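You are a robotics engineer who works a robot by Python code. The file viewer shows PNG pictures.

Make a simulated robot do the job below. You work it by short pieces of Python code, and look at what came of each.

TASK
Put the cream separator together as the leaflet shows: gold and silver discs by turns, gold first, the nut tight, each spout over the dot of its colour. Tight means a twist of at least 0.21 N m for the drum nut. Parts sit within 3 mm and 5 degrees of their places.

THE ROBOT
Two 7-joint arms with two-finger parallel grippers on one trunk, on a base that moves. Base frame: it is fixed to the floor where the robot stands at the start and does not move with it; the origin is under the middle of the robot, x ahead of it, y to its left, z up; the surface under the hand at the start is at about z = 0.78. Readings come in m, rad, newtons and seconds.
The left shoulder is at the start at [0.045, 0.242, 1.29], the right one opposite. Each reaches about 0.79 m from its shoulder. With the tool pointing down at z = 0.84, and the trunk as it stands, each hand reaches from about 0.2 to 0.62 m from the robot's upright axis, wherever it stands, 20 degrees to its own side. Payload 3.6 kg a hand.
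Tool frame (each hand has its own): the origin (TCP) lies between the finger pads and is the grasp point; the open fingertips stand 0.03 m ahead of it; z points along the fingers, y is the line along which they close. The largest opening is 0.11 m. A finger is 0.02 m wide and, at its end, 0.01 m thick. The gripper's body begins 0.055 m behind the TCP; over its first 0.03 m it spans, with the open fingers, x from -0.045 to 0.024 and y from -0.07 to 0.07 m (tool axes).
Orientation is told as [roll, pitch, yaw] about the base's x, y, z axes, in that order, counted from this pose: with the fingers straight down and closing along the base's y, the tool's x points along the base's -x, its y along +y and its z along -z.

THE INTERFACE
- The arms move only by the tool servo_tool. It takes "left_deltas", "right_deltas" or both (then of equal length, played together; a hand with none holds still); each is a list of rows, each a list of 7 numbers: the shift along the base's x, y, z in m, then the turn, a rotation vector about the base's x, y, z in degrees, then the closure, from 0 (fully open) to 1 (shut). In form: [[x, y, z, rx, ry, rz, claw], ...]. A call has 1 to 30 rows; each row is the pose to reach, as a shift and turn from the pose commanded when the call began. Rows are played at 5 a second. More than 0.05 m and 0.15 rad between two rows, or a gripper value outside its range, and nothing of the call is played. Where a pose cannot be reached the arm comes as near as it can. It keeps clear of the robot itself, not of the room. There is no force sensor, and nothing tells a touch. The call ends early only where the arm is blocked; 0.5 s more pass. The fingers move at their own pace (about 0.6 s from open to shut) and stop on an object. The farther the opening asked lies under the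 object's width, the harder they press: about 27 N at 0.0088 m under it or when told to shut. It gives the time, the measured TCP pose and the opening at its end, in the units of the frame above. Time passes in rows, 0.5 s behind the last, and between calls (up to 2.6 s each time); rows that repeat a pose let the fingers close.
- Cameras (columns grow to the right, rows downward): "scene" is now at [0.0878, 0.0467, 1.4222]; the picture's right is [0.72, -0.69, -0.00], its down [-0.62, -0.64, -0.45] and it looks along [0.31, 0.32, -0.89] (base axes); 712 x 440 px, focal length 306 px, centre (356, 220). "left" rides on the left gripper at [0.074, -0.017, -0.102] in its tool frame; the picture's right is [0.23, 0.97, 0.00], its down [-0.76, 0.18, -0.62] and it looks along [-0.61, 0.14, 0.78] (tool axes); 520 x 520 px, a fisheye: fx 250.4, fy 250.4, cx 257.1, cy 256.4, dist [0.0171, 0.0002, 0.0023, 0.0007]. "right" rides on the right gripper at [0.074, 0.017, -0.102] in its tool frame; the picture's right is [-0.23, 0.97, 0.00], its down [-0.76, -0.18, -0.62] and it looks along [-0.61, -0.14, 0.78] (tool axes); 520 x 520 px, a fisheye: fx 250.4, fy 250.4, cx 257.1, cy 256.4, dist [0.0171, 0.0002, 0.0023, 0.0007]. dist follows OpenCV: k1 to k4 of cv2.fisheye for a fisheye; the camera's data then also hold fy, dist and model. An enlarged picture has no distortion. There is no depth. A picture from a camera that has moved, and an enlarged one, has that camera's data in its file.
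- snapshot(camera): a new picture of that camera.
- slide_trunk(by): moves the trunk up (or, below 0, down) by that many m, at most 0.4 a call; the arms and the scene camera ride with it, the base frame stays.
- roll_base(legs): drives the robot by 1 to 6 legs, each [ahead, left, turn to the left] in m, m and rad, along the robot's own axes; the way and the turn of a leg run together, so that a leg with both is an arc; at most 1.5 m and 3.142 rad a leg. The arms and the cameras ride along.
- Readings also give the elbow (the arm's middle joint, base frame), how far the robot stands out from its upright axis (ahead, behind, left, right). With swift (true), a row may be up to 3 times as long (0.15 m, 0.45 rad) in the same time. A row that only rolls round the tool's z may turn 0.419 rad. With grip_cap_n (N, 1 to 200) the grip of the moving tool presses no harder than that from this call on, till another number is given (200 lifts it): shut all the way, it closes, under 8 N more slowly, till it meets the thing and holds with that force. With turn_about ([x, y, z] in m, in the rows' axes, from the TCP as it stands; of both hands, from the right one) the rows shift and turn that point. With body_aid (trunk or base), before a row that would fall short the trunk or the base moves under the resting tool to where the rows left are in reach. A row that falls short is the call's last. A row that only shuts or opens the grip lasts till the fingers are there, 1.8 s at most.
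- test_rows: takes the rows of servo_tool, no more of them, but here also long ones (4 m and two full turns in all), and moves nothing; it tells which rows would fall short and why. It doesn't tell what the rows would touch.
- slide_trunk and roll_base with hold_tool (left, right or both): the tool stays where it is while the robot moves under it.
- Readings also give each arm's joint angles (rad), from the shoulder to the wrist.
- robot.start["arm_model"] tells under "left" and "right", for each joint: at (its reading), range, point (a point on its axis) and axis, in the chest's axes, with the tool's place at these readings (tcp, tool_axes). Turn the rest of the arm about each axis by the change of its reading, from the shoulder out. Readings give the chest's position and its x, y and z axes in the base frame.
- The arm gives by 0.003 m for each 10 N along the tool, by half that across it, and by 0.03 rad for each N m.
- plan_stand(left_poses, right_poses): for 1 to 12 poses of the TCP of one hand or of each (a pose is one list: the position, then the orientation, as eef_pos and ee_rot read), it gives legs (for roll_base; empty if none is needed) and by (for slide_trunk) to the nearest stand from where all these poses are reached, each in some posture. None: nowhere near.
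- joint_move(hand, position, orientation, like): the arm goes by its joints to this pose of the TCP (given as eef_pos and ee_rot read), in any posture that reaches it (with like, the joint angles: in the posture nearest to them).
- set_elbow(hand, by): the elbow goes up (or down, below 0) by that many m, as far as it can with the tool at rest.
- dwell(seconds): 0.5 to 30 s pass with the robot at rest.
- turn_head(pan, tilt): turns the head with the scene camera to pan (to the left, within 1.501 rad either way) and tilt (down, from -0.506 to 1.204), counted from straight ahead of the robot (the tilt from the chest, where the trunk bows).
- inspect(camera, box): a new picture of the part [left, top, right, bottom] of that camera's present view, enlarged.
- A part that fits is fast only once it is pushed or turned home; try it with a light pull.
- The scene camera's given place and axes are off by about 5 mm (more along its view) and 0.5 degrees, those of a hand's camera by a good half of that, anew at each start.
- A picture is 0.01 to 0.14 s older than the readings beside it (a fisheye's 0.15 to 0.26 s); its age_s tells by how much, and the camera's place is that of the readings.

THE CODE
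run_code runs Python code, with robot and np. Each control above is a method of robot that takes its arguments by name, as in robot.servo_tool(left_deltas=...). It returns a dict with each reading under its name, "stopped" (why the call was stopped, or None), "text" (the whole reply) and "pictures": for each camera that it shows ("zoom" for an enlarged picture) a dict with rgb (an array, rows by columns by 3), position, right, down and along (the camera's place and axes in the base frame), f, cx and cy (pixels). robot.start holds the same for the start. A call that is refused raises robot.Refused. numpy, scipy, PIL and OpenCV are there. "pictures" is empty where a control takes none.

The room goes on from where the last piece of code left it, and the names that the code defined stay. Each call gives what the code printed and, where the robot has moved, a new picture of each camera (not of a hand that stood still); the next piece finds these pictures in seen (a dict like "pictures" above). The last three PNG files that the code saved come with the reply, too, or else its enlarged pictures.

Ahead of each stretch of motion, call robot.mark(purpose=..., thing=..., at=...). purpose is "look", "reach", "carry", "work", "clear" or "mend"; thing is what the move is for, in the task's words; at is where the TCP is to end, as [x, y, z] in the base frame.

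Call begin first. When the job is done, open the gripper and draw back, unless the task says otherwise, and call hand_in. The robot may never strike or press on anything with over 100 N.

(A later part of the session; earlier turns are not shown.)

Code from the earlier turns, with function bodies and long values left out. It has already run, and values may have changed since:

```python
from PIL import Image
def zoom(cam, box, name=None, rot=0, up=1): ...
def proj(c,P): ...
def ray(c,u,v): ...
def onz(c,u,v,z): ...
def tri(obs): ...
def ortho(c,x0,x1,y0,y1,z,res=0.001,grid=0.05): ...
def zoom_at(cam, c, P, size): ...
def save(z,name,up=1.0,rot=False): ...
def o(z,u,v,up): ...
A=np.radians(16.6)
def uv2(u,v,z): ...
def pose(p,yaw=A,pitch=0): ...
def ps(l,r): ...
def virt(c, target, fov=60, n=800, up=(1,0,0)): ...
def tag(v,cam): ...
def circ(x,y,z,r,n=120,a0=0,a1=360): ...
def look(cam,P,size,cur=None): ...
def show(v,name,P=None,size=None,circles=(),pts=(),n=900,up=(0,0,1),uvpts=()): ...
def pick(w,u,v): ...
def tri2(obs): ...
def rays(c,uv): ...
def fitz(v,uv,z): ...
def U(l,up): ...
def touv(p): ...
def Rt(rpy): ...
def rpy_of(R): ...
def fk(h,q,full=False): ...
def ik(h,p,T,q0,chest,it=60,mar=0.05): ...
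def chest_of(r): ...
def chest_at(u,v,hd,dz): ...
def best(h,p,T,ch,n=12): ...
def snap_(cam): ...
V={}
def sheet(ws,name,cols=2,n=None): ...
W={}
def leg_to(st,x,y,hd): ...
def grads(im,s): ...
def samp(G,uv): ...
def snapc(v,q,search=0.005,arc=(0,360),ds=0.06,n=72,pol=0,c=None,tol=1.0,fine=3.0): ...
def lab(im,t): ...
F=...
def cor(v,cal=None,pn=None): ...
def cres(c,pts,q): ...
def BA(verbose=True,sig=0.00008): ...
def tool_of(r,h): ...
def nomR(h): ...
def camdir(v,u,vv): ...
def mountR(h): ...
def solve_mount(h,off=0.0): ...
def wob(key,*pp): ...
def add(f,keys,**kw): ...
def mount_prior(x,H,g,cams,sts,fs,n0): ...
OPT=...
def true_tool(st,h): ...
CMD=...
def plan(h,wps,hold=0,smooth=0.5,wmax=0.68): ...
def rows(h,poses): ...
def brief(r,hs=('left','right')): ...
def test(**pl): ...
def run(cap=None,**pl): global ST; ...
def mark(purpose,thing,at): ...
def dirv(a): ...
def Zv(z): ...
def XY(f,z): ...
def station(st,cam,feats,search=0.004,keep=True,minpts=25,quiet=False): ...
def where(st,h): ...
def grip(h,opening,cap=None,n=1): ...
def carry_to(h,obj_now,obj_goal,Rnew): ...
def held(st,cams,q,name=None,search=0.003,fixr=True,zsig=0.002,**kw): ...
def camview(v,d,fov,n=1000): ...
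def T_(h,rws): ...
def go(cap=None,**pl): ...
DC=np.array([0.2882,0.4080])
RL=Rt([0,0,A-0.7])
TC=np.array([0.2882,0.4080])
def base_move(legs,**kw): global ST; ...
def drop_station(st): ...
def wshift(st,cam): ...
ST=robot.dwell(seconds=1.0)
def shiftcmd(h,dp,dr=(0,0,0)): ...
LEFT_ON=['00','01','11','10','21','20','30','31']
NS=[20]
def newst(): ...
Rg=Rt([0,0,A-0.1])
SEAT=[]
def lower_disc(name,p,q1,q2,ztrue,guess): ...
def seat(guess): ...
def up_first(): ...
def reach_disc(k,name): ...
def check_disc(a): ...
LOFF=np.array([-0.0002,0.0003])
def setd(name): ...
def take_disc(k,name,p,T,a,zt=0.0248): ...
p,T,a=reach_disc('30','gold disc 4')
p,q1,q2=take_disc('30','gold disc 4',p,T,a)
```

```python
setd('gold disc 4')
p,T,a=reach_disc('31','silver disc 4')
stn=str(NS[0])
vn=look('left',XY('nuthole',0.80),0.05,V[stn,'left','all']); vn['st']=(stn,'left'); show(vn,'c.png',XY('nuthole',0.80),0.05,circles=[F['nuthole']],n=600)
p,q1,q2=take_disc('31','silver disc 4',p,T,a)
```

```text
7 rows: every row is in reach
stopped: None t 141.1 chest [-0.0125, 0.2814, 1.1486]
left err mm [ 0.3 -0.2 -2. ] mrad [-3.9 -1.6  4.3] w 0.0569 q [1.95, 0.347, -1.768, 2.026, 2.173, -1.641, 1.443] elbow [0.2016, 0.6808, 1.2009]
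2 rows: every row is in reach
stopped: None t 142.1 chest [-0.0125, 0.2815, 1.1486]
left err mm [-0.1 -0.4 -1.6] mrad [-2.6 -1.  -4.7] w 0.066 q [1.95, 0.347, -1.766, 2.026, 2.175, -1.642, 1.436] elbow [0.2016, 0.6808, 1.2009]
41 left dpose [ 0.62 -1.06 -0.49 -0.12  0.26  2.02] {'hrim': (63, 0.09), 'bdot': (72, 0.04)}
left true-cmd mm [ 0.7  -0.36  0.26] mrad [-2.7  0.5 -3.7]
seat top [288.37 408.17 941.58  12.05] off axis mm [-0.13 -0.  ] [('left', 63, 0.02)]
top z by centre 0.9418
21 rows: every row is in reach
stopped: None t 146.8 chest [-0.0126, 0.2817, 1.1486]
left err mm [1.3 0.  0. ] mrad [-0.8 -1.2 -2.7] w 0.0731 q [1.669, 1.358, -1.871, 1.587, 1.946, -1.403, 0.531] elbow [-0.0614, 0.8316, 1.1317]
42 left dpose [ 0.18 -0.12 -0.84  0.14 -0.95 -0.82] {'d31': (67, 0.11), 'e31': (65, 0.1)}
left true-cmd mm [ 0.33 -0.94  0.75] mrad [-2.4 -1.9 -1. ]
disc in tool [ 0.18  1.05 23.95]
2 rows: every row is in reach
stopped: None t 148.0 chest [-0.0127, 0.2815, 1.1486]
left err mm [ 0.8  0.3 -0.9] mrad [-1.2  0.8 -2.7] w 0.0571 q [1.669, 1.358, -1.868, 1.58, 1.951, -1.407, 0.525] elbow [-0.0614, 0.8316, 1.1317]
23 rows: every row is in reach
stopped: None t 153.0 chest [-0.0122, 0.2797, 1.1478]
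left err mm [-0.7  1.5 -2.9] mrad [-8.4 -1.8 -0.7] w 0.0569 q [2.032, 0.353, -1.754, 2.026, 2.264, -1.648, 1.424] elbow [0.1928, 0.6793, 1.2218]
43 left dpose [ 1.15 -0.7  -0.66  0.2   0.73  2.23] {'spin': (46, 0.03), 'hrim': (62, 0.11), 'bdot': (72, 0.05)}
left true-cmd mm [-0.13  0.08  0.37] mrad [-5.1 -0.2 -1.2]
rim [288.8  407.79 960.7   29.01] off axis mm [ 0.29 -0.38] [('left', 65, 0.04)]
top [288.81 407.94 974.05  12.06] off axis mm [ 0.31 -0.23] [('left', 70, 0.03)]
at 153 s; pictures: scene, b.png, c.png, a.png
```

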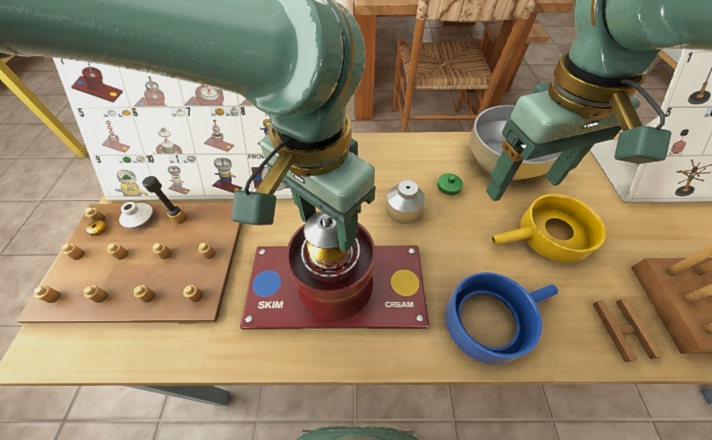

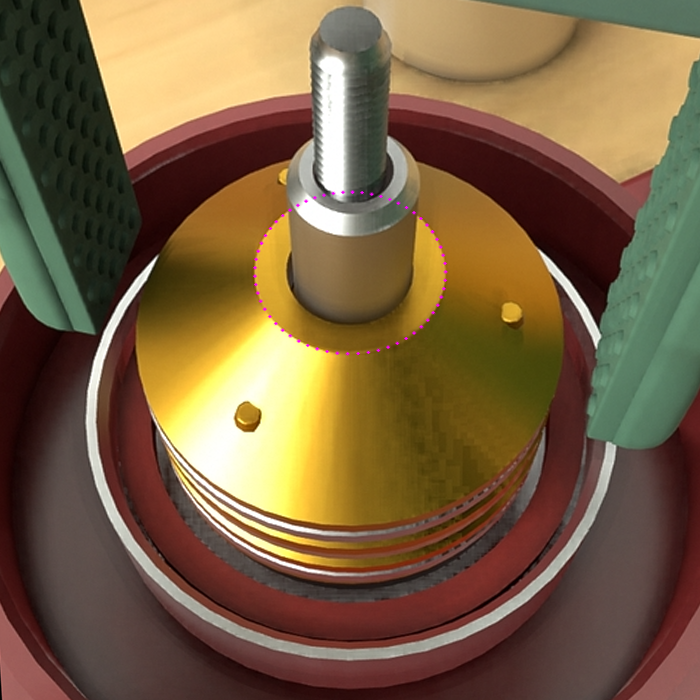

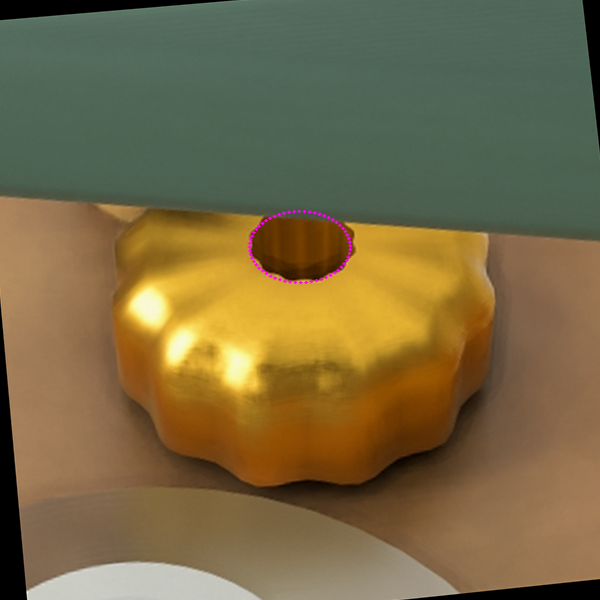

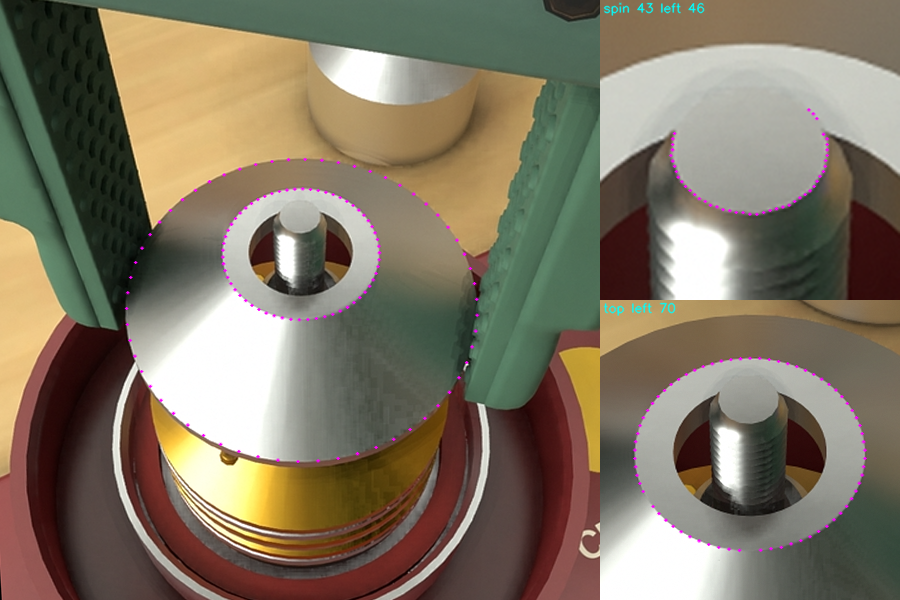

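```python
setd('silver disc 4')
g=XY('whitehole',0.8525); Rw=Rt([0,0,A-1.1])
mark('reach','white top disc',g)
go(left=plan('left',up_first()+[(np.r_[0.275,0.72,1.0],Rt([0,0,A-1.0]),0.05,0.22),(g+Zv(0.10),Rw,0.042,0.2),(g+Zv(0.03),Rw,0.042,0.12),(g,Rw,0.042,0.06)],smooth=0.4))
st=newst()
ims=station(st,'left',['whitehole',('whiterim',dict(arc=(-100,100))),'nuthole'],keep=False)
p,T=where(st,'left'); a=T.T@(F['whitehole'][:3]-p); print('in tool',a*1000)
vn=look('left',XY('nuthole',0.80),0.05,V[st,'left','all']); vn['st']=(st,'left'); W['nut']=show(vn,'c.png',XY('nuthole',0.80),0.05,circles=[F['nuthole'],np.r_[F['nuthole'][:2],0.7925,0.016]],n=700)
```

```text
7 rows: every row is in reach
stopped: None t 154.4 chest [-0.0122, 0.2796, 1.1478]
left err mm [ 0.1  0.1 -1.7] mrad [-5.9  1.5 -1.7] w 0.0569 q [1.981, 0.346, -1.78, 2.032, 2.189, -1.618, 1.429] elbow [0.1998, 0.6827, 1.207]
2 rows: every row is in reach
stopped: None t 155.2 chest [-0.0122, 0.2796, 1.1478]
left err mm [ 1.1  0.1 -2.2] mrad [-7.2  1.  -2.7] w 0.066 q [1.979, 0.346, -1.78, 2.028, 2.187, -1.618, 1.428] elbow [0.199, 0.6811, 1.2047]
44 left dpose [ 0.27  0.41 -0.68 -0.17  0.52  0.82] {'hrim': (63, 0.09), 'bdot': (72, 0.04)}
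left true-cmd mm [ 1.24 -0.41 -0.74] mrad [-4.9  1.  -1. ]
seat top [288.63 407.75 945.11  12.05] off axis mm [ 0.13 -0.42] [('left', 62, 0.02)]
top z by centre 0.9458
20 rows: every row is in reach
stopped: None t 159.7 chest [-0.0106, 0.281, 1.1486]
left err mm [ 1.2  0.8 -2. ] mrad [-5.7 -2.7 -0.7] w 0.0418 q [1.536, 1.086, -1.587, 1.445, 1.976, -1.606, -0.258] elbow [0.0224, 0.8166, 1.1063]
45 left dpose [ 0.31  0.71  0.68 -0.29  0.51  0.1 ] {'whitehole': (72, 0.07), 'whiterim': (52, 0.26), 'nuthole': (29, 0.4)}
left true-cmd mm [ 1.78  0.89 -1.22] mrad [-5.6 -3.4 -1.7]
in tool [ 0.706  -1.8761 19.9407]
at 160 s; pictures: scene, left, b.png, c.png
```

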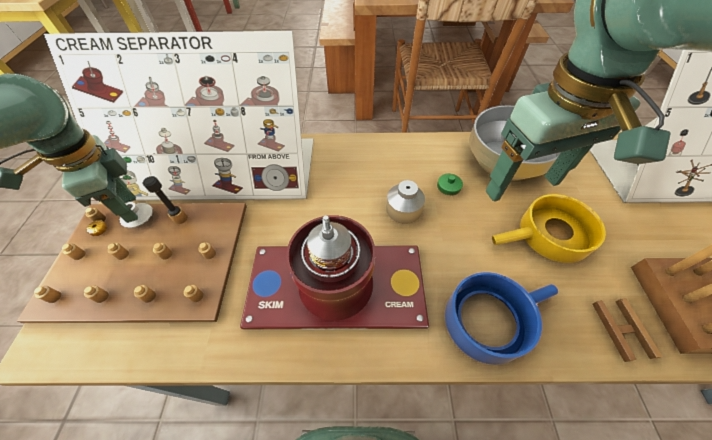

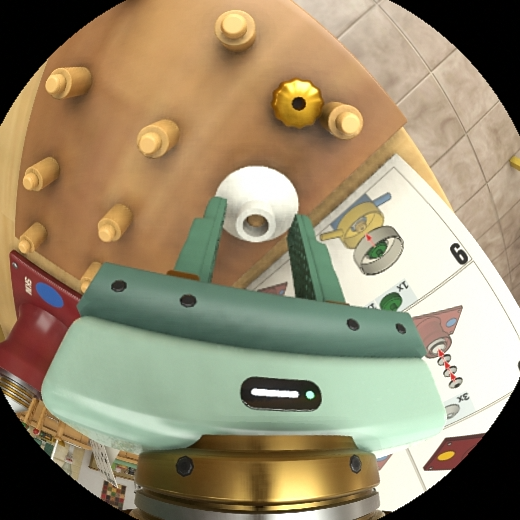

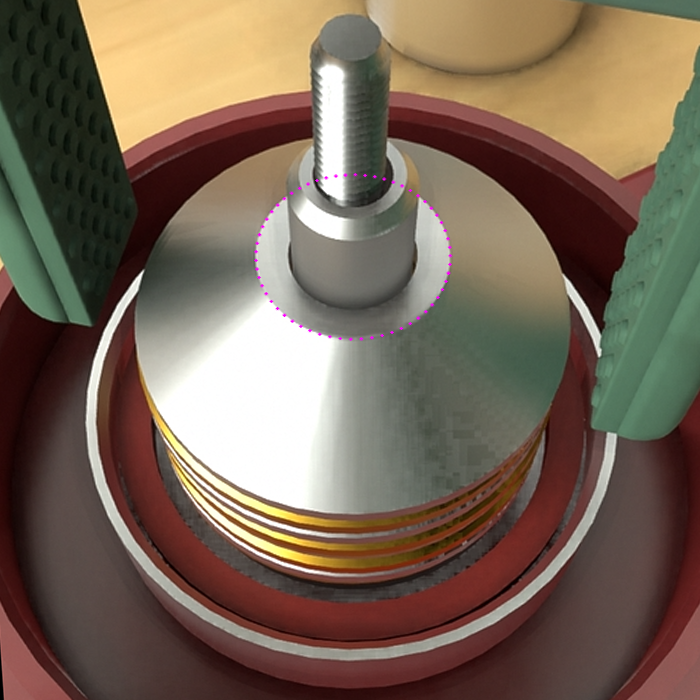

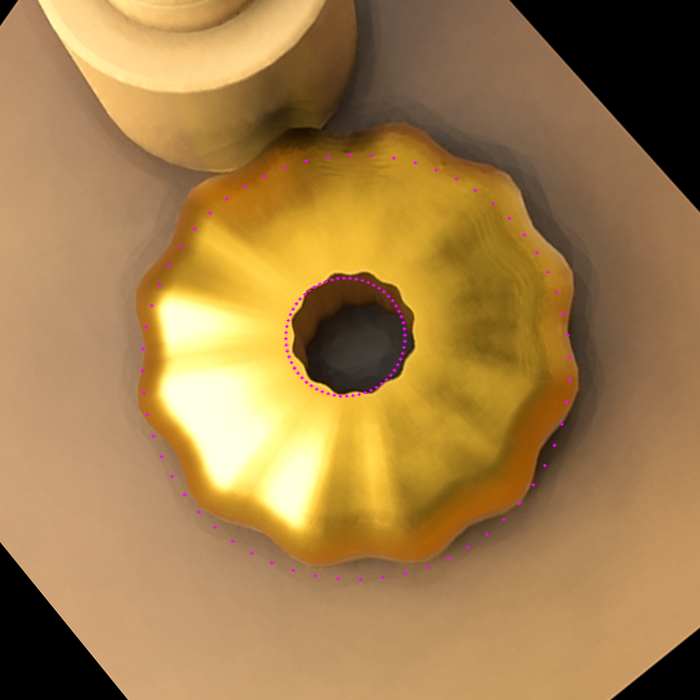

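```python
d=T@np.array([0,a[1],a[2]-0.0205]); g=CMD['left'][0]+d; a=np.array([a[0],0,0.0205])
go(cap=15,left=[[g,Rw,0.034],[g,Rw,0.0]]); assert 0.021<ST['left_width']<0.026
LOFF=np.array([-0.0006,0.0002])
hov=np.r_[TC-(RL@a)[:2]+LOFF,1.004]
mark('carry','white top disc',np.r_[hov[:2],0.9815])
u_=(g[:2]-TC)/np.linalg.norm(g[:2]-TC)
go(left=plan('left',[(g+Zv(0.05),None,None,0.09),(np.r_[g[:2]-u_*0.04-0.03*dirv(A)[:2],1.0],Rt([0,0,A-1.0]),None,0.2),(np.r_[hov[:2]+u_*0.06,1.056],RL,None,0.22),(np.r_[hov[:2],1.056],RL,None,0.12),(np.r_[hov[:2],1.04],RL,None,0.05),(hov,RL,None,0.06)],smooth=0.4))
st=newst()
ims=station(st,'left',['spin',('hrim',dict(arc=(-90,90))),'bdot'],keep=False)
p,T=where(st,'left'); c=p+T@a
q2,i2=held(st,['left'],np.r_[c,0.0078],'hole',zsig=0.0004,pol=-1)
q1,i1=held(st,['left'],np.r_[c-Zv(0.0245),0.0290],'rim',arc=(-100,100),zsig=0.0004,pol=1)
v=look('left',XY('spin',0.96),0.10,V[st,'left','all']); v['st']=(st,'left')
w=show(v,None,XY('spin',0.96),0.10,circles=[q1,q2],n=600)
Image.fromarray(np.hstack([w['im'],np.vstack([ims[0],i2[0]])])).save('a.png')
```

```text
2 rows: every row is in reach
stopped: None t 161.1 chest [-0.0106, 0.281, 1.1485]
left err mm [ 0.3  1.4 -1.2] mrad [-6.4 -2.  -0.7] w 0.0218 q [1.538, 1.091, -1.587, 1.454, 1.979, -1.611, -0.251] elbow [0.0195, 0.8183, 1.1073]
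22 rows: every row is in reach
stopped: None t 165.8 chest [-0.0118, 0.2816, 1.1505]
left err mm [ 1.  -0.5 -1.2] mrad [-0.3 -3.1  0.3] w 0.0218 q [2.059, 0.353, -1.728, 2.014, 2.32, -1.684, 1.428] elbow [0.1931, 0.6759, 1.2338]
46 left dpose [-0.61 -0.19 -0.49  0.45  0.8   1.35] {'spin': (72, 0.02), 'hrim': (56, 0.1), 'bdot': (72, 0.04)}
left true-cmd mm [-0.27  0.02  0.75] mrad [-0.4 -1.  -3. ]
hole [287.81 407.86 984.34   7.88] off axis mm [-0.7  -0.31] [('left', 72, 0.04)]
rim [288.11 407.7  959.56  28.96] off axis mm [-0.4  -0.47] [('left', 57, 0.06)]
at 166 s; pictures: scene, left, a.png
```

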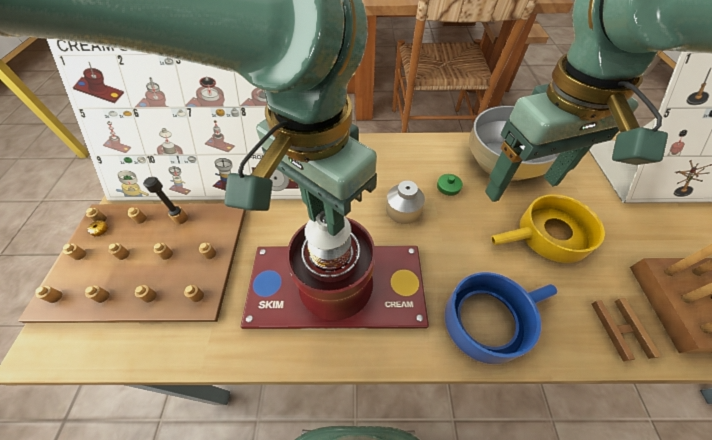

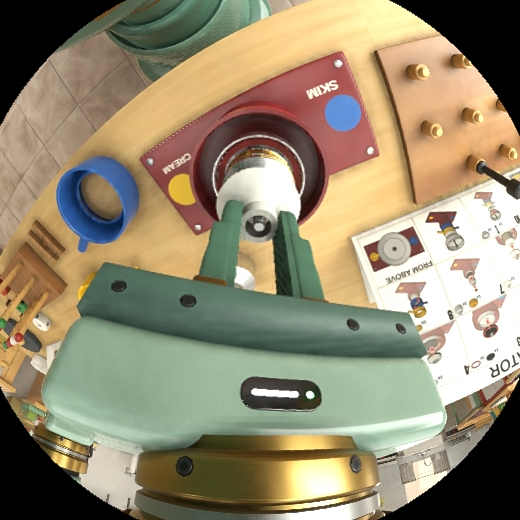

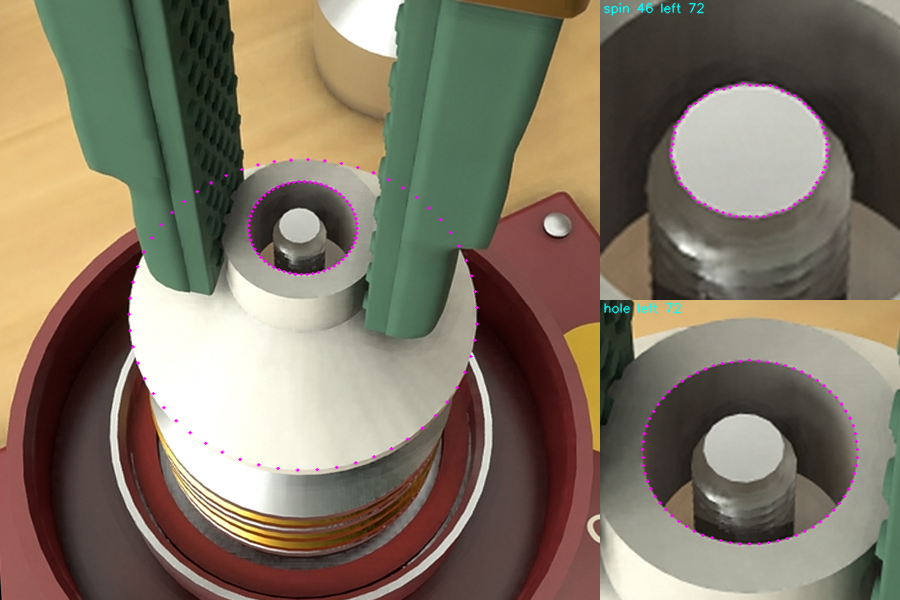

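```python
e=TC-0.5*(q1[:2]+q2[:2]); c0=CMD['left'][0]+np.r_[e,0]; end=c0-Zv(q2[2]-0.9606)
go(left=plan('left',[(c0-Zv(0.003),None,None,0.02),(end,None,None,0.03)],smooth=0.3,hold=1))
mark('clear','white top disc',np.r_[end[:2],1.03])
go(left=[[end,RL,0.034]]*2)
st=newst()
station(st,'left',['spin',('hrim',dict(arc=(-90,90))),'bdot'],keep=False); p,T=where(st,'left')
q1,i1=held(st,['left'],np.r_[TC,0.936,0.0290],'rim',arc=(-100,100),zsig=0.003,pol=1)
v=look('left',XY('spin',0.95),0.10,V[st,'left','all']); v['st']=(st,'left'); show(v,'a.png',XY('spin',0.95),0.10,circles=[q1,np.r_[TC,0.9606,0.012]],n=700)
hx=F['hoodtop'][:2]; cs=[F['hoodtop'],np.r_[hx,0.837,0.018],np.r_[hx,0.821,0.036],np.r_[hx,0.7805,0.036]]
station(st,'scene',['ydot','bdot','hoodtop','yhole'],keep=False)
v=look('scene',XY('hoodtop',0.815),0.11,V[st,'scene','all']); v['st']=(st,'scene'); w1=show(v,None,XY('hoodtop',0.815),0.11,circles=cs,n=700)
w2=show(V['1','left','hood'],None,XY('hoodtop',0.82),0.11,circles=cs,n=700)
sheet([w1,w2],'b.png'); print(F['hoodtop'])
```

```text
7 rows: every row is in reach
stopped: None t 167.3 chest [-0.012, 0.2817, 1.1506]
left err mm [-1.4 -1.1  1.1] mrad [ 1.6 -3.9 -1.7] w 0.0217 q [2.014, 0.346, -1.754, 2.023, 2.25, -1.656, 1.433] elbow [0.1961, 0.6806, 1.2197]
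2 rows: every row is in reach
stopped: None t 168.1 chest [-0.0119, 0.2816, 1.1504]
left err mm [-0.4 -0.6 -1.4] mrad [ 0.5 -1.3  0.3] w 0.0337 q [2.011, 0.344, -1.756, 2.023, 2.244, -1.653, 1.433] elbow [0.1967, 0.6795, 1.2186]
47 left dpose [ 0.49  0.01 -0.65  0.98  0.52 -0.4 ] {'spin': (72, 0.03), 'hrim': (66, 0.1), 'bdot': (72, 0.04)}
left true-cmd mm [ 0.51 -0.78 -1.04] mrad [ 1.9  1.1 -4.2]
rim [288.19 407.63 935.01  29.  ] off axis mm [-0.31 -0.55] [('left', 41, 0.07)]
47 scene dpose [ 0.38  0.08 -0.17  0.36 -0.6  -0.14] {'ydot': (72, 0.06), 'bdot': (72, 0.04), 'hoodtop': (72, 0.07), 'yhole': (72, 0.09)}
[0.4851 0.3301 0.8489 0.018 ]
at 168 s; pictures: scene, left, a.png, b.png
```

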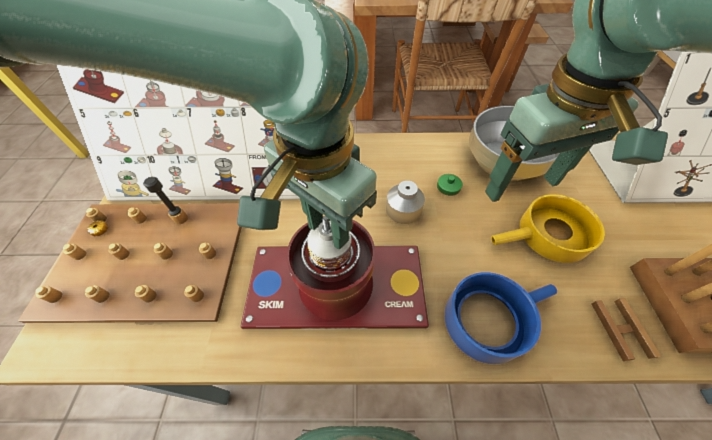

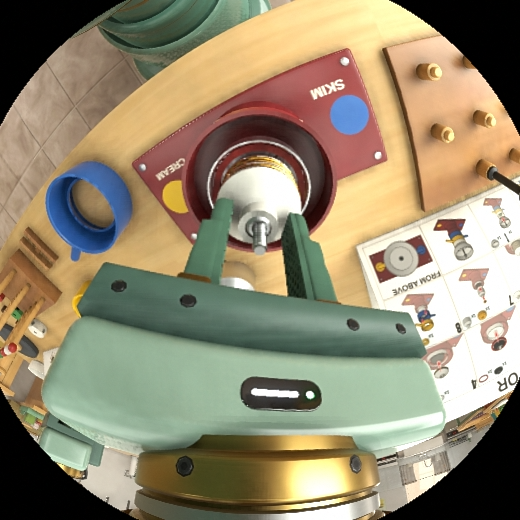

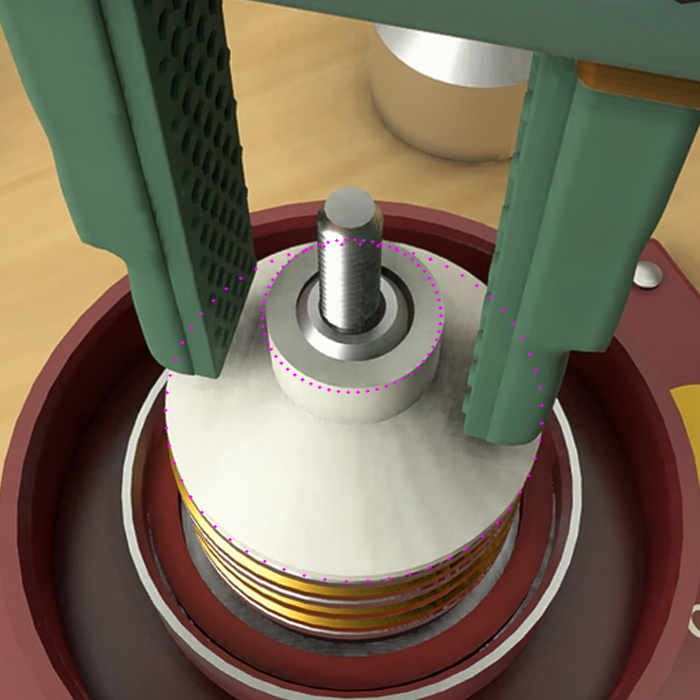

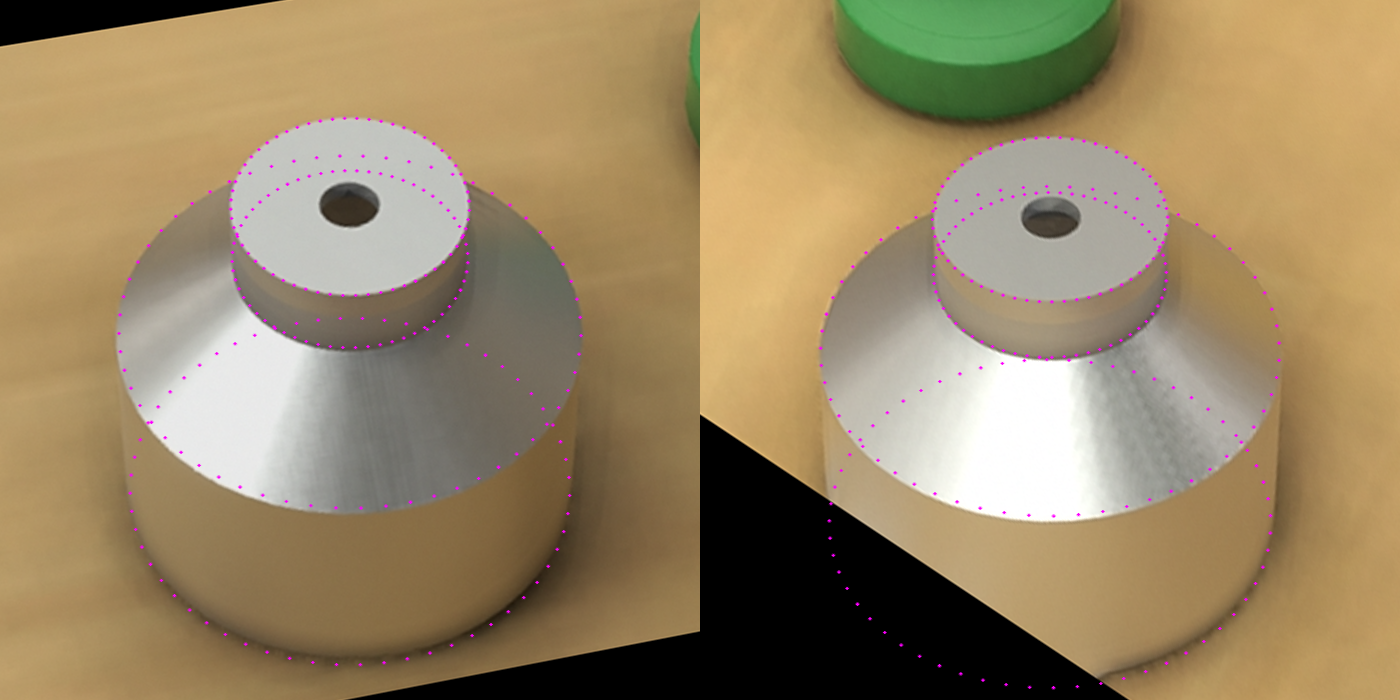

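```python
shiftcmd('left',[0.6,0,-0.3],[-2,-1,-1])
gn=XY('nuthole',0.8255)+[0.0004,0,0]; Rn=Rt([0,0,A+0.37])
gh=XY('hoodtop',0.8685); Rh=Rt([0,0,A+0.35])
t=CMD['left'][0]
pll=plan('left',[(np.r_[t[:2],1.03],None,0.044,0.14),(np.r_[t[:2]+0.04*dirv(A+np.pi/2)[:2],1.035],None,0.044,0.2),(np.r_[0.245,0.78,1.0],Rt([0,0,A+0.1]),0.044,0.22),(gn+Zv(0.10),Rn,0.044,0.2),(gn+Zv(0.035),Rn,0.044,0.12),(gn,Rn,0.044,0.06)],smooth=0.4)
plr=plan('right',[(None,None,0.06,0.2,0.8),(gh+Zv(0.09),Rh,0.055,0.15),(gh+Zv(0.025),Rh,0.055,0.1),(gh,Rh,0.055,0.06)],smooth=0.4)
mark('reach','drum hood',gh)
go(left=pll,right=plr)
st=newst(); sth=st
ims=station(st,'right',['hoodtop'],keep=False)
ph,Th=where(st,'right'); ah=Th.T@(F['hoodtop'][:3]-ph); print('hood in tool',ah*1000)
OPT['nuthole']=dict(pol=-1,tol=3.0,fine=4.0,ds=0.05)
ims+=station(st,'left',['nuthole'],keep=False)
pn,Tn=where(st,'left'); an=Tn.T@(F['nuthole'][:3]-pn); print('nut in tool',an*1000)
vn=look('left',XY('nuthole',0.80),0.07,V[st,'left','all']); vn['st']=(st,'left'); W['nut']=show(vn,'b.png',XY('nuthole',0.80),0.07,circles=[F['nuthole'],np.r_[F['nuthole'][:2],0.7925,0.016]],n=900)
sheet(ims,'a.png')
```

```text
22 rows: every row is in reach
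stopped: None t 173.3 chest [-0.0111, 0.2817, 1.147]
left err mm [-1.1  0.1 -1.5] mrad [3.6 0.3 0.3] w 0.0437 q [1.724, 1.169, -1.962, 1.374, 2.026, -1.365, 0.946] elbow [-0.0003, 0.827, 1.1307]
right err mm [-1.3  1.  -2.3] mrad [-2.8  5.4  0.3] w 0.0546 q [1.689, 0.349, -1.747, 1.379, 2.039, -1.632, 1.175] elbow [0.3888, 0.0641, 1.1163]
48 right dpose [ 1.44 -0.2  -2.2   0.    0.48  0.05] {'hoodtop': (72, 0.03)}
right true-cmd mm [-0.9   1.29  0.71] mrad [-1.4  6.   0.1]
hood in tool [-0.0681 -1.6266 20.2802]
48 left dpose [-0.29 -0.11  0.97  0.13 -0.16 -0.02] {'nuthole': (72, 0.13)}
left true-cmd mm [-0.44  0.25 -1.63] mrad [ 4.7 -0.1 -1.2]
nut in tool [ 0.1742 -0.2873 17.5564]
at 173 s; pictures: scene, right, left, b.png, a.png
```

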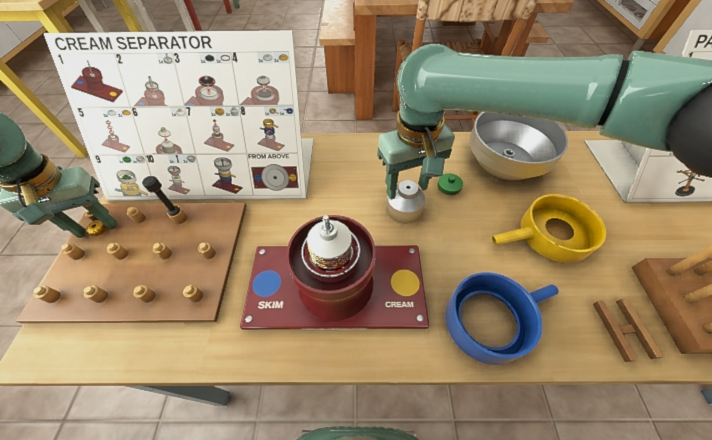

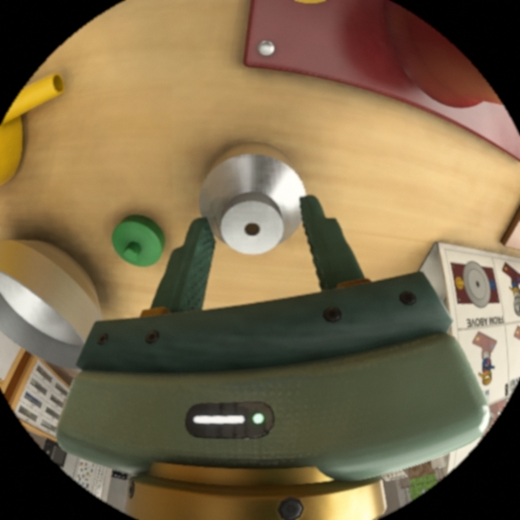

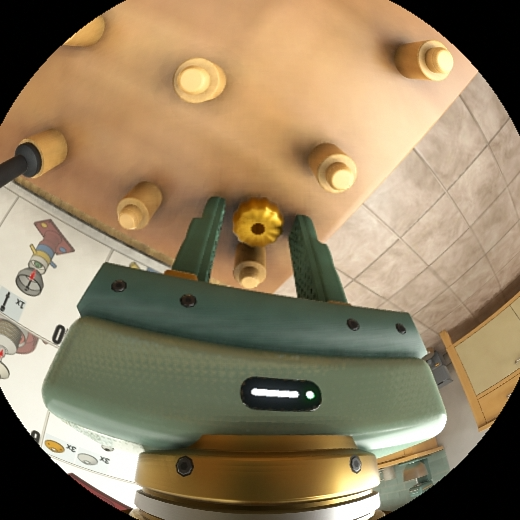

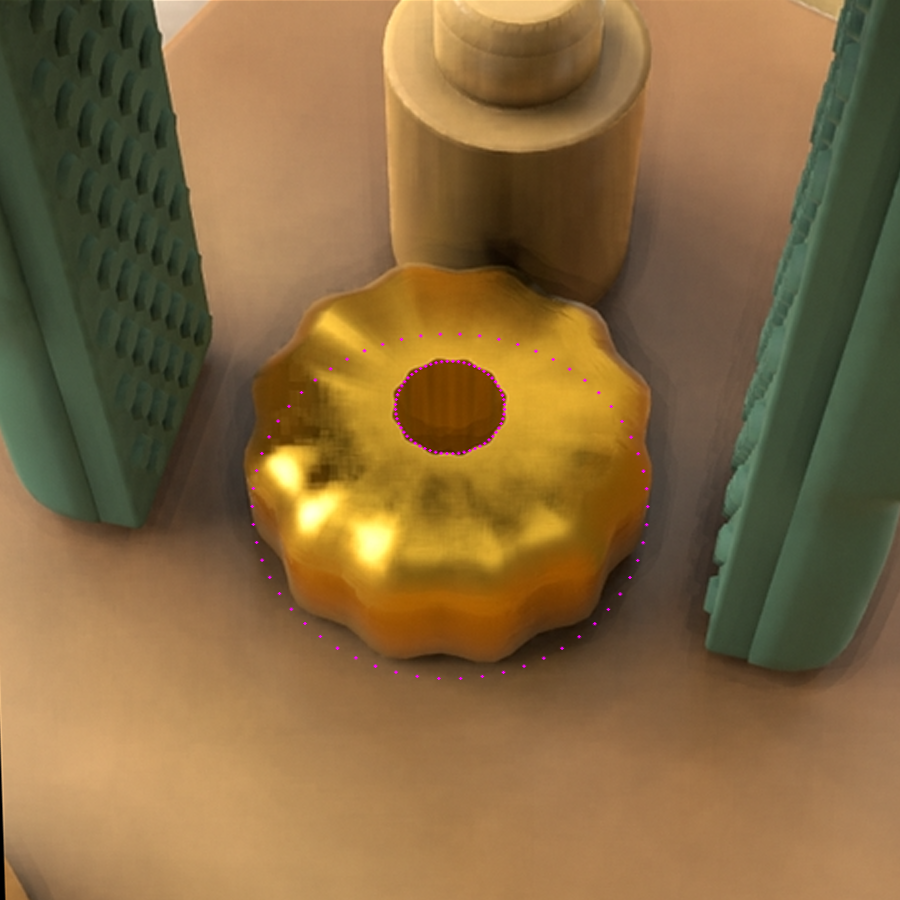

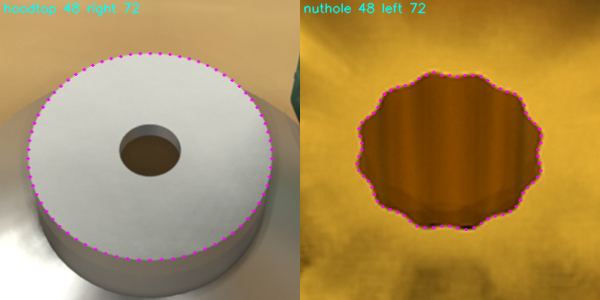

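```python
d=Th@np.array([0,ah[1],ah[2]-0.0198]); gh=CMD['right'][0]+d; ah=np.array([ah[0],0,0.0198])
go(cap=20,right=[[gh,Rh,0.046],[gh,Rh,0.0]]); assert 0.033<ST['right_width']<0.038
shiftcmd('right',[-0.5,0.8,0.3],[0,3,0])
Rp=Rt([0,0,A+0.85])
hov=np.r_[F['spin'][:2]-(Rp@ah)[:2],1.012]
mark('carry','drum hood',np.r_[hov[:2],0.989])
g=CMD['right'][0]; u_=(g[:2]-TC)/np.linalg.norm(g[:2]-TC)
go(right=plan('right',[(g+Zv(0.06),None,None,0.12),(np.r_[g[:2]-u_*0.05,1.03],Rt([0,0,A+0.55]),None,0.2),(np.r_[hov[:2]+u_*0.07,1.092],Rp,None,0.2),(np.r_[hov[:2],1.092],Rp,None,0.12),(np.r_[hov[:2],1.075],Rp,None,0.05),(hov,Rp,None,0.07)],smooth=0.4))
st=newst()
ims=station(st,'right',[('hrim',dict(arc=(-90,90))),'ydot'],keep=False)
p,T=where(st,'right'); c=p+T@ah
ims+=station(st,'scene',['ydot','bdot',('hrim',dict(arc=(-90,90)))],keep=False)
q2,i2=held(st,['right'],np.r_[c,0.0180],'top',zsig=0.0004,pol=1)
q1,i1=held(st,['right','scene'],np.r_[c-Zv(0.029),0.036],'shoulder',arc=(-90,90),zsig=0.0006)
v=look('right',XY('spin',0.96),0.12,V[st,'right','all']); v['st']=(st,'right')
w=show(v,'a.png',XY('spin',0.96),0.12,circles=[q1,q2,F['spin'],np.r_[DC,0.907,0.0404]],n=1000)
sheet(ims+i2+i1,'b.png',4)
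```

```text
2 rows: every row is in reach
stopped: None t 175.2 chest [-0.011, 0.2817, 1.147]
right err mm [-0.5  1.6 -0.9] mrad [-0.6  0.8  1.3] w 0.0358 q [1.688, 0.353, -1.745, 1.379, 2.033, -1.63, 1.171] elbow [0.3871, 0.0655, 1.1172]
20 rows: every row is in reach
stopped: None t 179.5 chest [-0.0112, 0.2818, 1.1475]
right err mm [-0.9  0.6 -0.6] mrad [ 3.6 -1.7 -4.7] w 0.0358 q [2.025, 0.133, -1.648, 1.824, 2.36, -1.763, 1.37] elbow [0.3677, 0.1277, 1.2266]
49 right dpose [ 0.14  0.39 -1.85  0.39 -0.4  -0.07] {'hrim': (31, 1.14), 'ydot': (72, 0.06)}
right true-cmd mm [-0.36 -1.53  2.36] mrad [ 4.5 -1.  -6.2]
49 scene dpose [ 0.02 -0.25 -0.13 -0.16  0.06  0.48] {'ydot': (72, 0.04), 'bdot': (72, 0.04), 'hrim': (66, 0.1)}
top [288.14 407.05 994.67  18.03] off axis mm [-0.36 -1.12] [('right', 67, 0.04)]
shoulder [288.25 407.43 965.05  36.5 ] off axis mm [-0.26 -0.74] [('right', 71, 0.12), ('scene', 70, 0.12)]
at 180 s; pictures: scene, right, a.png, b.png
```

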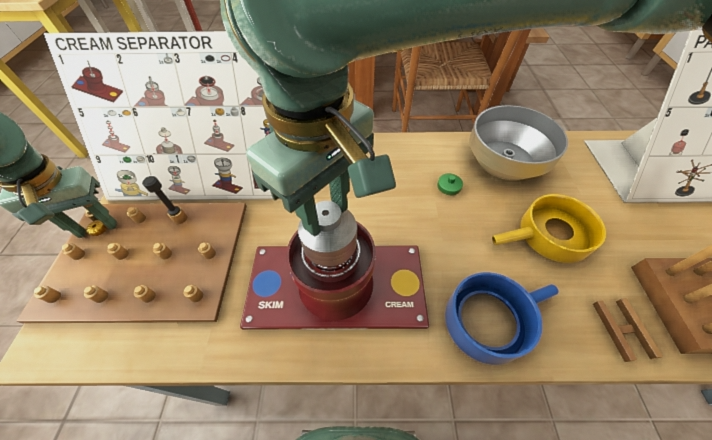

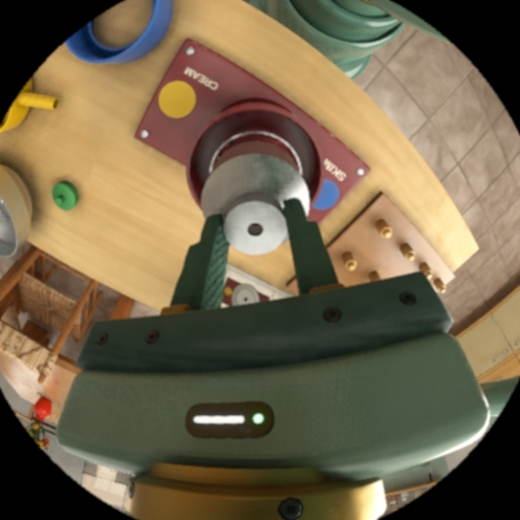

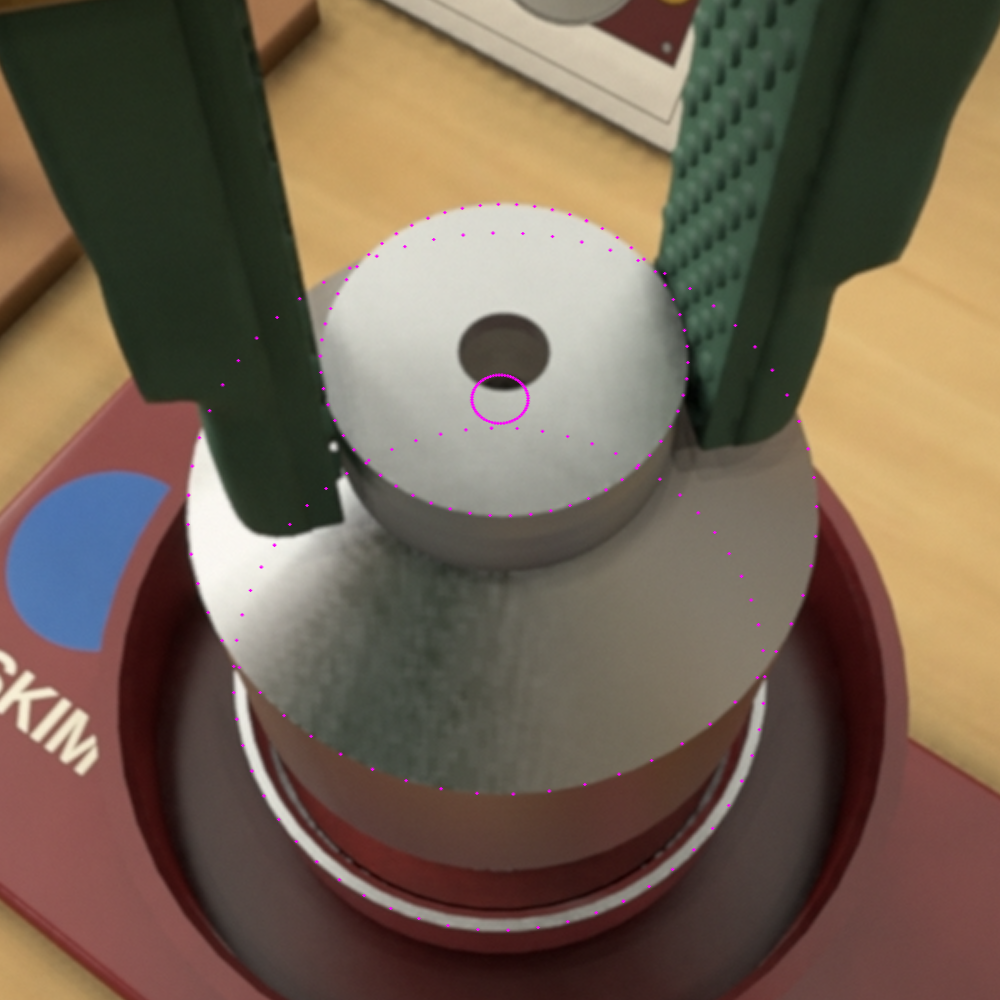

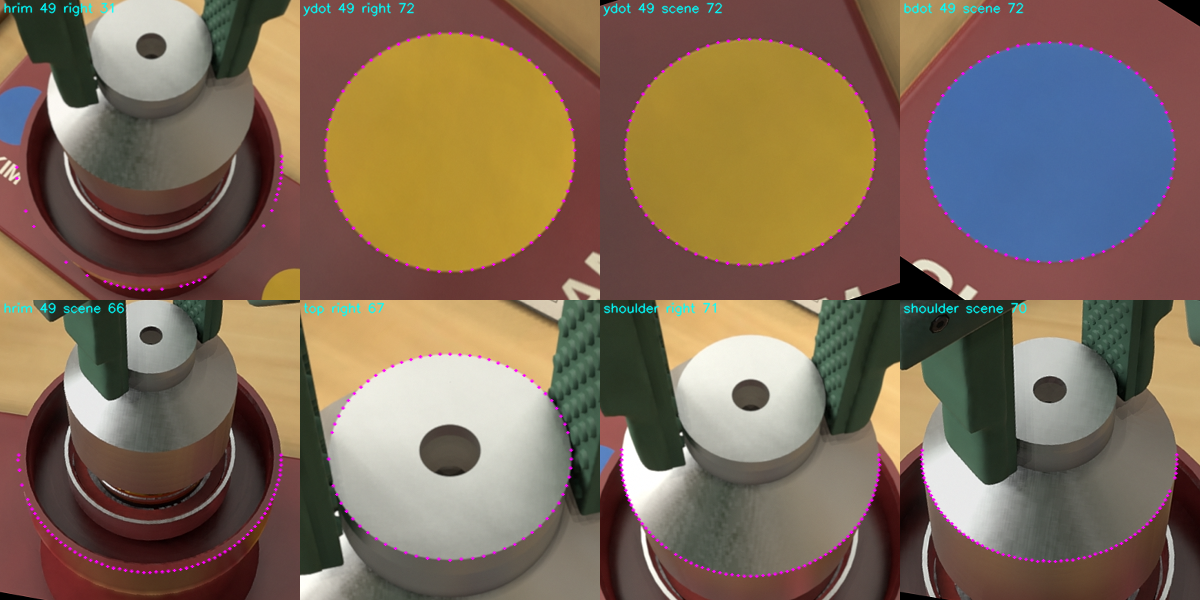

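```python
F['drim']=np.r_[0.2882,0.4080,0.9071,0.0404]; OPT['drim']=dict(pol=1,arc=(-80,80))
ims=station(st,'right',['drim',('hrimin',dict(arc=(-90,90),pol=-1)),'ydot','bdot'],keep=False)
p,T=where(st,'right'); c=p+T@ah
ims+=station(st,'scene',['ydot','bdot','drim',('hrim',dict(arc=(-90,90)))],keep=False)
q2,i2=held(st,['right','scene'],np.r_[c,0.0180],'top',zsig=0.0006,pol=1)
q3,i3=held(st,['right','scene'],np.r_[c,0.0046],'hole',zsig=0.0006,pol=-1,fixr=False)
q1,i1=held(st,['right','scene'],np.r_[c-Zv(0.029),0.0365],'shoulder',arc=(-90,90),zsig=0.001)
sheet(ims+i2+i3+i1,'b.png',5)
```

```text
49 right dpose [ 0.45  0.82 -1.89  1.8  -0.16 -1.43] {'drim': (72, 0.11), 'hrimin': (72, 0.13), 'ydot': (72, 0.05), 'bdot': (44, 0.05)}
right true-cmd mm [-0.51 -1.2   2.55] mrad [ 3.  -0.7 -5. ]
49 scene dpose [-0.06 -1.24 -0.04 -1.97  0.21  0.42] {'ydot': (72, 0.06), 'bdot': (72, 0.04), 'drim': (72, 0.17), 'hrim': (67, 0.2)}
top [288.04 407.47 994.51  18.03] off axis mm [-0.47 -0.7 ] [('right', 68, 0.09), ('scene', 46, 0.09)]
hole [288.03 407.36 994.56   4.57] off axis mm [-0.47 -0.81] [('right', 72, 0.06), ('scene', 72, 0.07)]
shoulder [288.02 407.42 965.96  36.45] off axis mm [-0.49 -0.75] [('right', 72, 0.06), ('scene', 71, 0.09)]
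at 180 s; pictures: b.png
```

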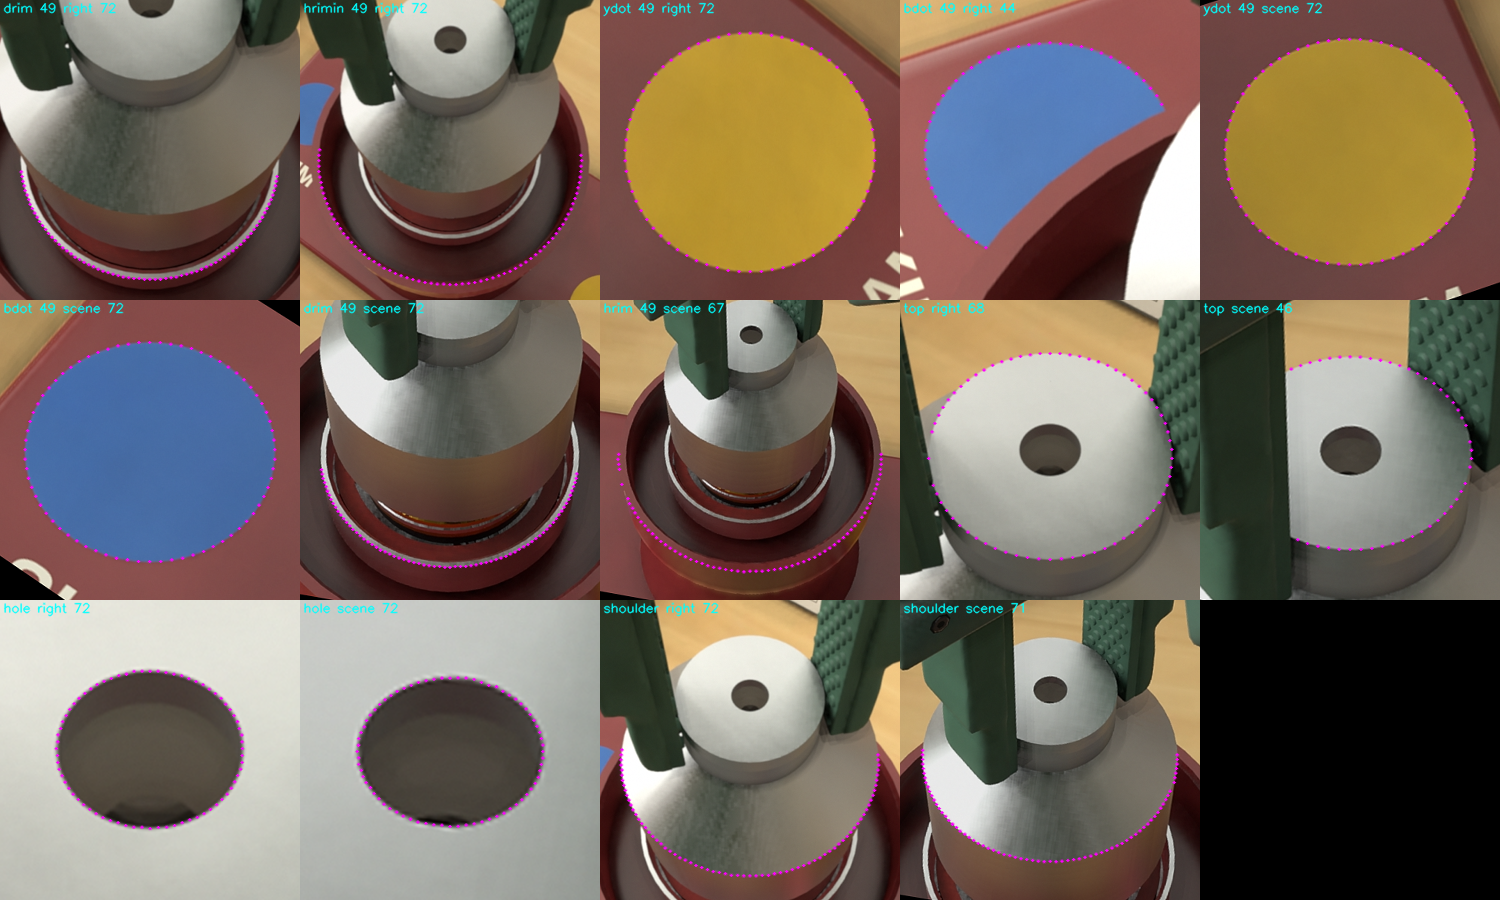

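```python
c0=CMD['right'][0]+[0.00035,0.0007,0]
go(right=plan('right',[(c0-Zv(0.003),None,None,0.015),(c0-Zv(0.0265),None,None,0.022)],smooth=0.3,hold=1))
st=newst()
ims=station(st,'right',['spin','drim',('hrimin',dict(arc=(-90,90),pol=-1)),'ydot','bdot'],keep=False)
p,T=where(st,'right'); c=p+T@ah; print(c)
ims+=station(st,'scene',['spin','ydot','bdot',('hrim',dict(arc=(-90,90)))],keep=False)
q2,i2=held(st,['right','scene'],np.r_[c,0.0180],'top',zsig=0.002,pol=1)
v=look('right',XY('spin',0.95),0.12,V[st,'right','all']); v['st']=(st,'right')
w=show(v,'a.png',XY('spin',0.95),0.12,circles=[q2,F['spin'],F['drim']],n=900)
```

```text
9 rows: every row is in reach
stopped: None t 181.4 chest [-0.0111, 0.2806, 1.1489]
right err mm [ 0.1 -0.4  2.1] mrad [ 4.5  0.1 -4.7] w 0.0358 q [1.974, 0.127, -1.676, 1.829, 2.29, -1.731, 1.365] elbow [0.3725, 0.1308, 1.2089]
50 right dpose [ 0.44 -1.84 -0.23  0.21 -0.85  0.67] {'spin': (51, 0.1), 'drim': (72, 0.14), 'hrimin': (72, 0.13), 'ydot': (72, 0.04), 'bdot': (38, 0.04)}
right true-cmd mm [ 0.34 -0.68  3.68] mrad [ 4.2 -1.1 -5. ]
[0.2892 0.4083 0.9694]
50 scene dpose [-0.11 -0.32 -0.07 -0.37  0.31  0.28] {'spin': (43, 0.03), 'ydot': (72, 0.05), 'bdot': (72, 0.03), 'hrim': (61, 0.1)}
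top [289.22 408.64 969.45  17.99] off axis mm [0.71 0.47] [('right', 67, 0.04), ('scene', 43, 0.04)]
at 181 s; pictures: scene, right, a.png
```

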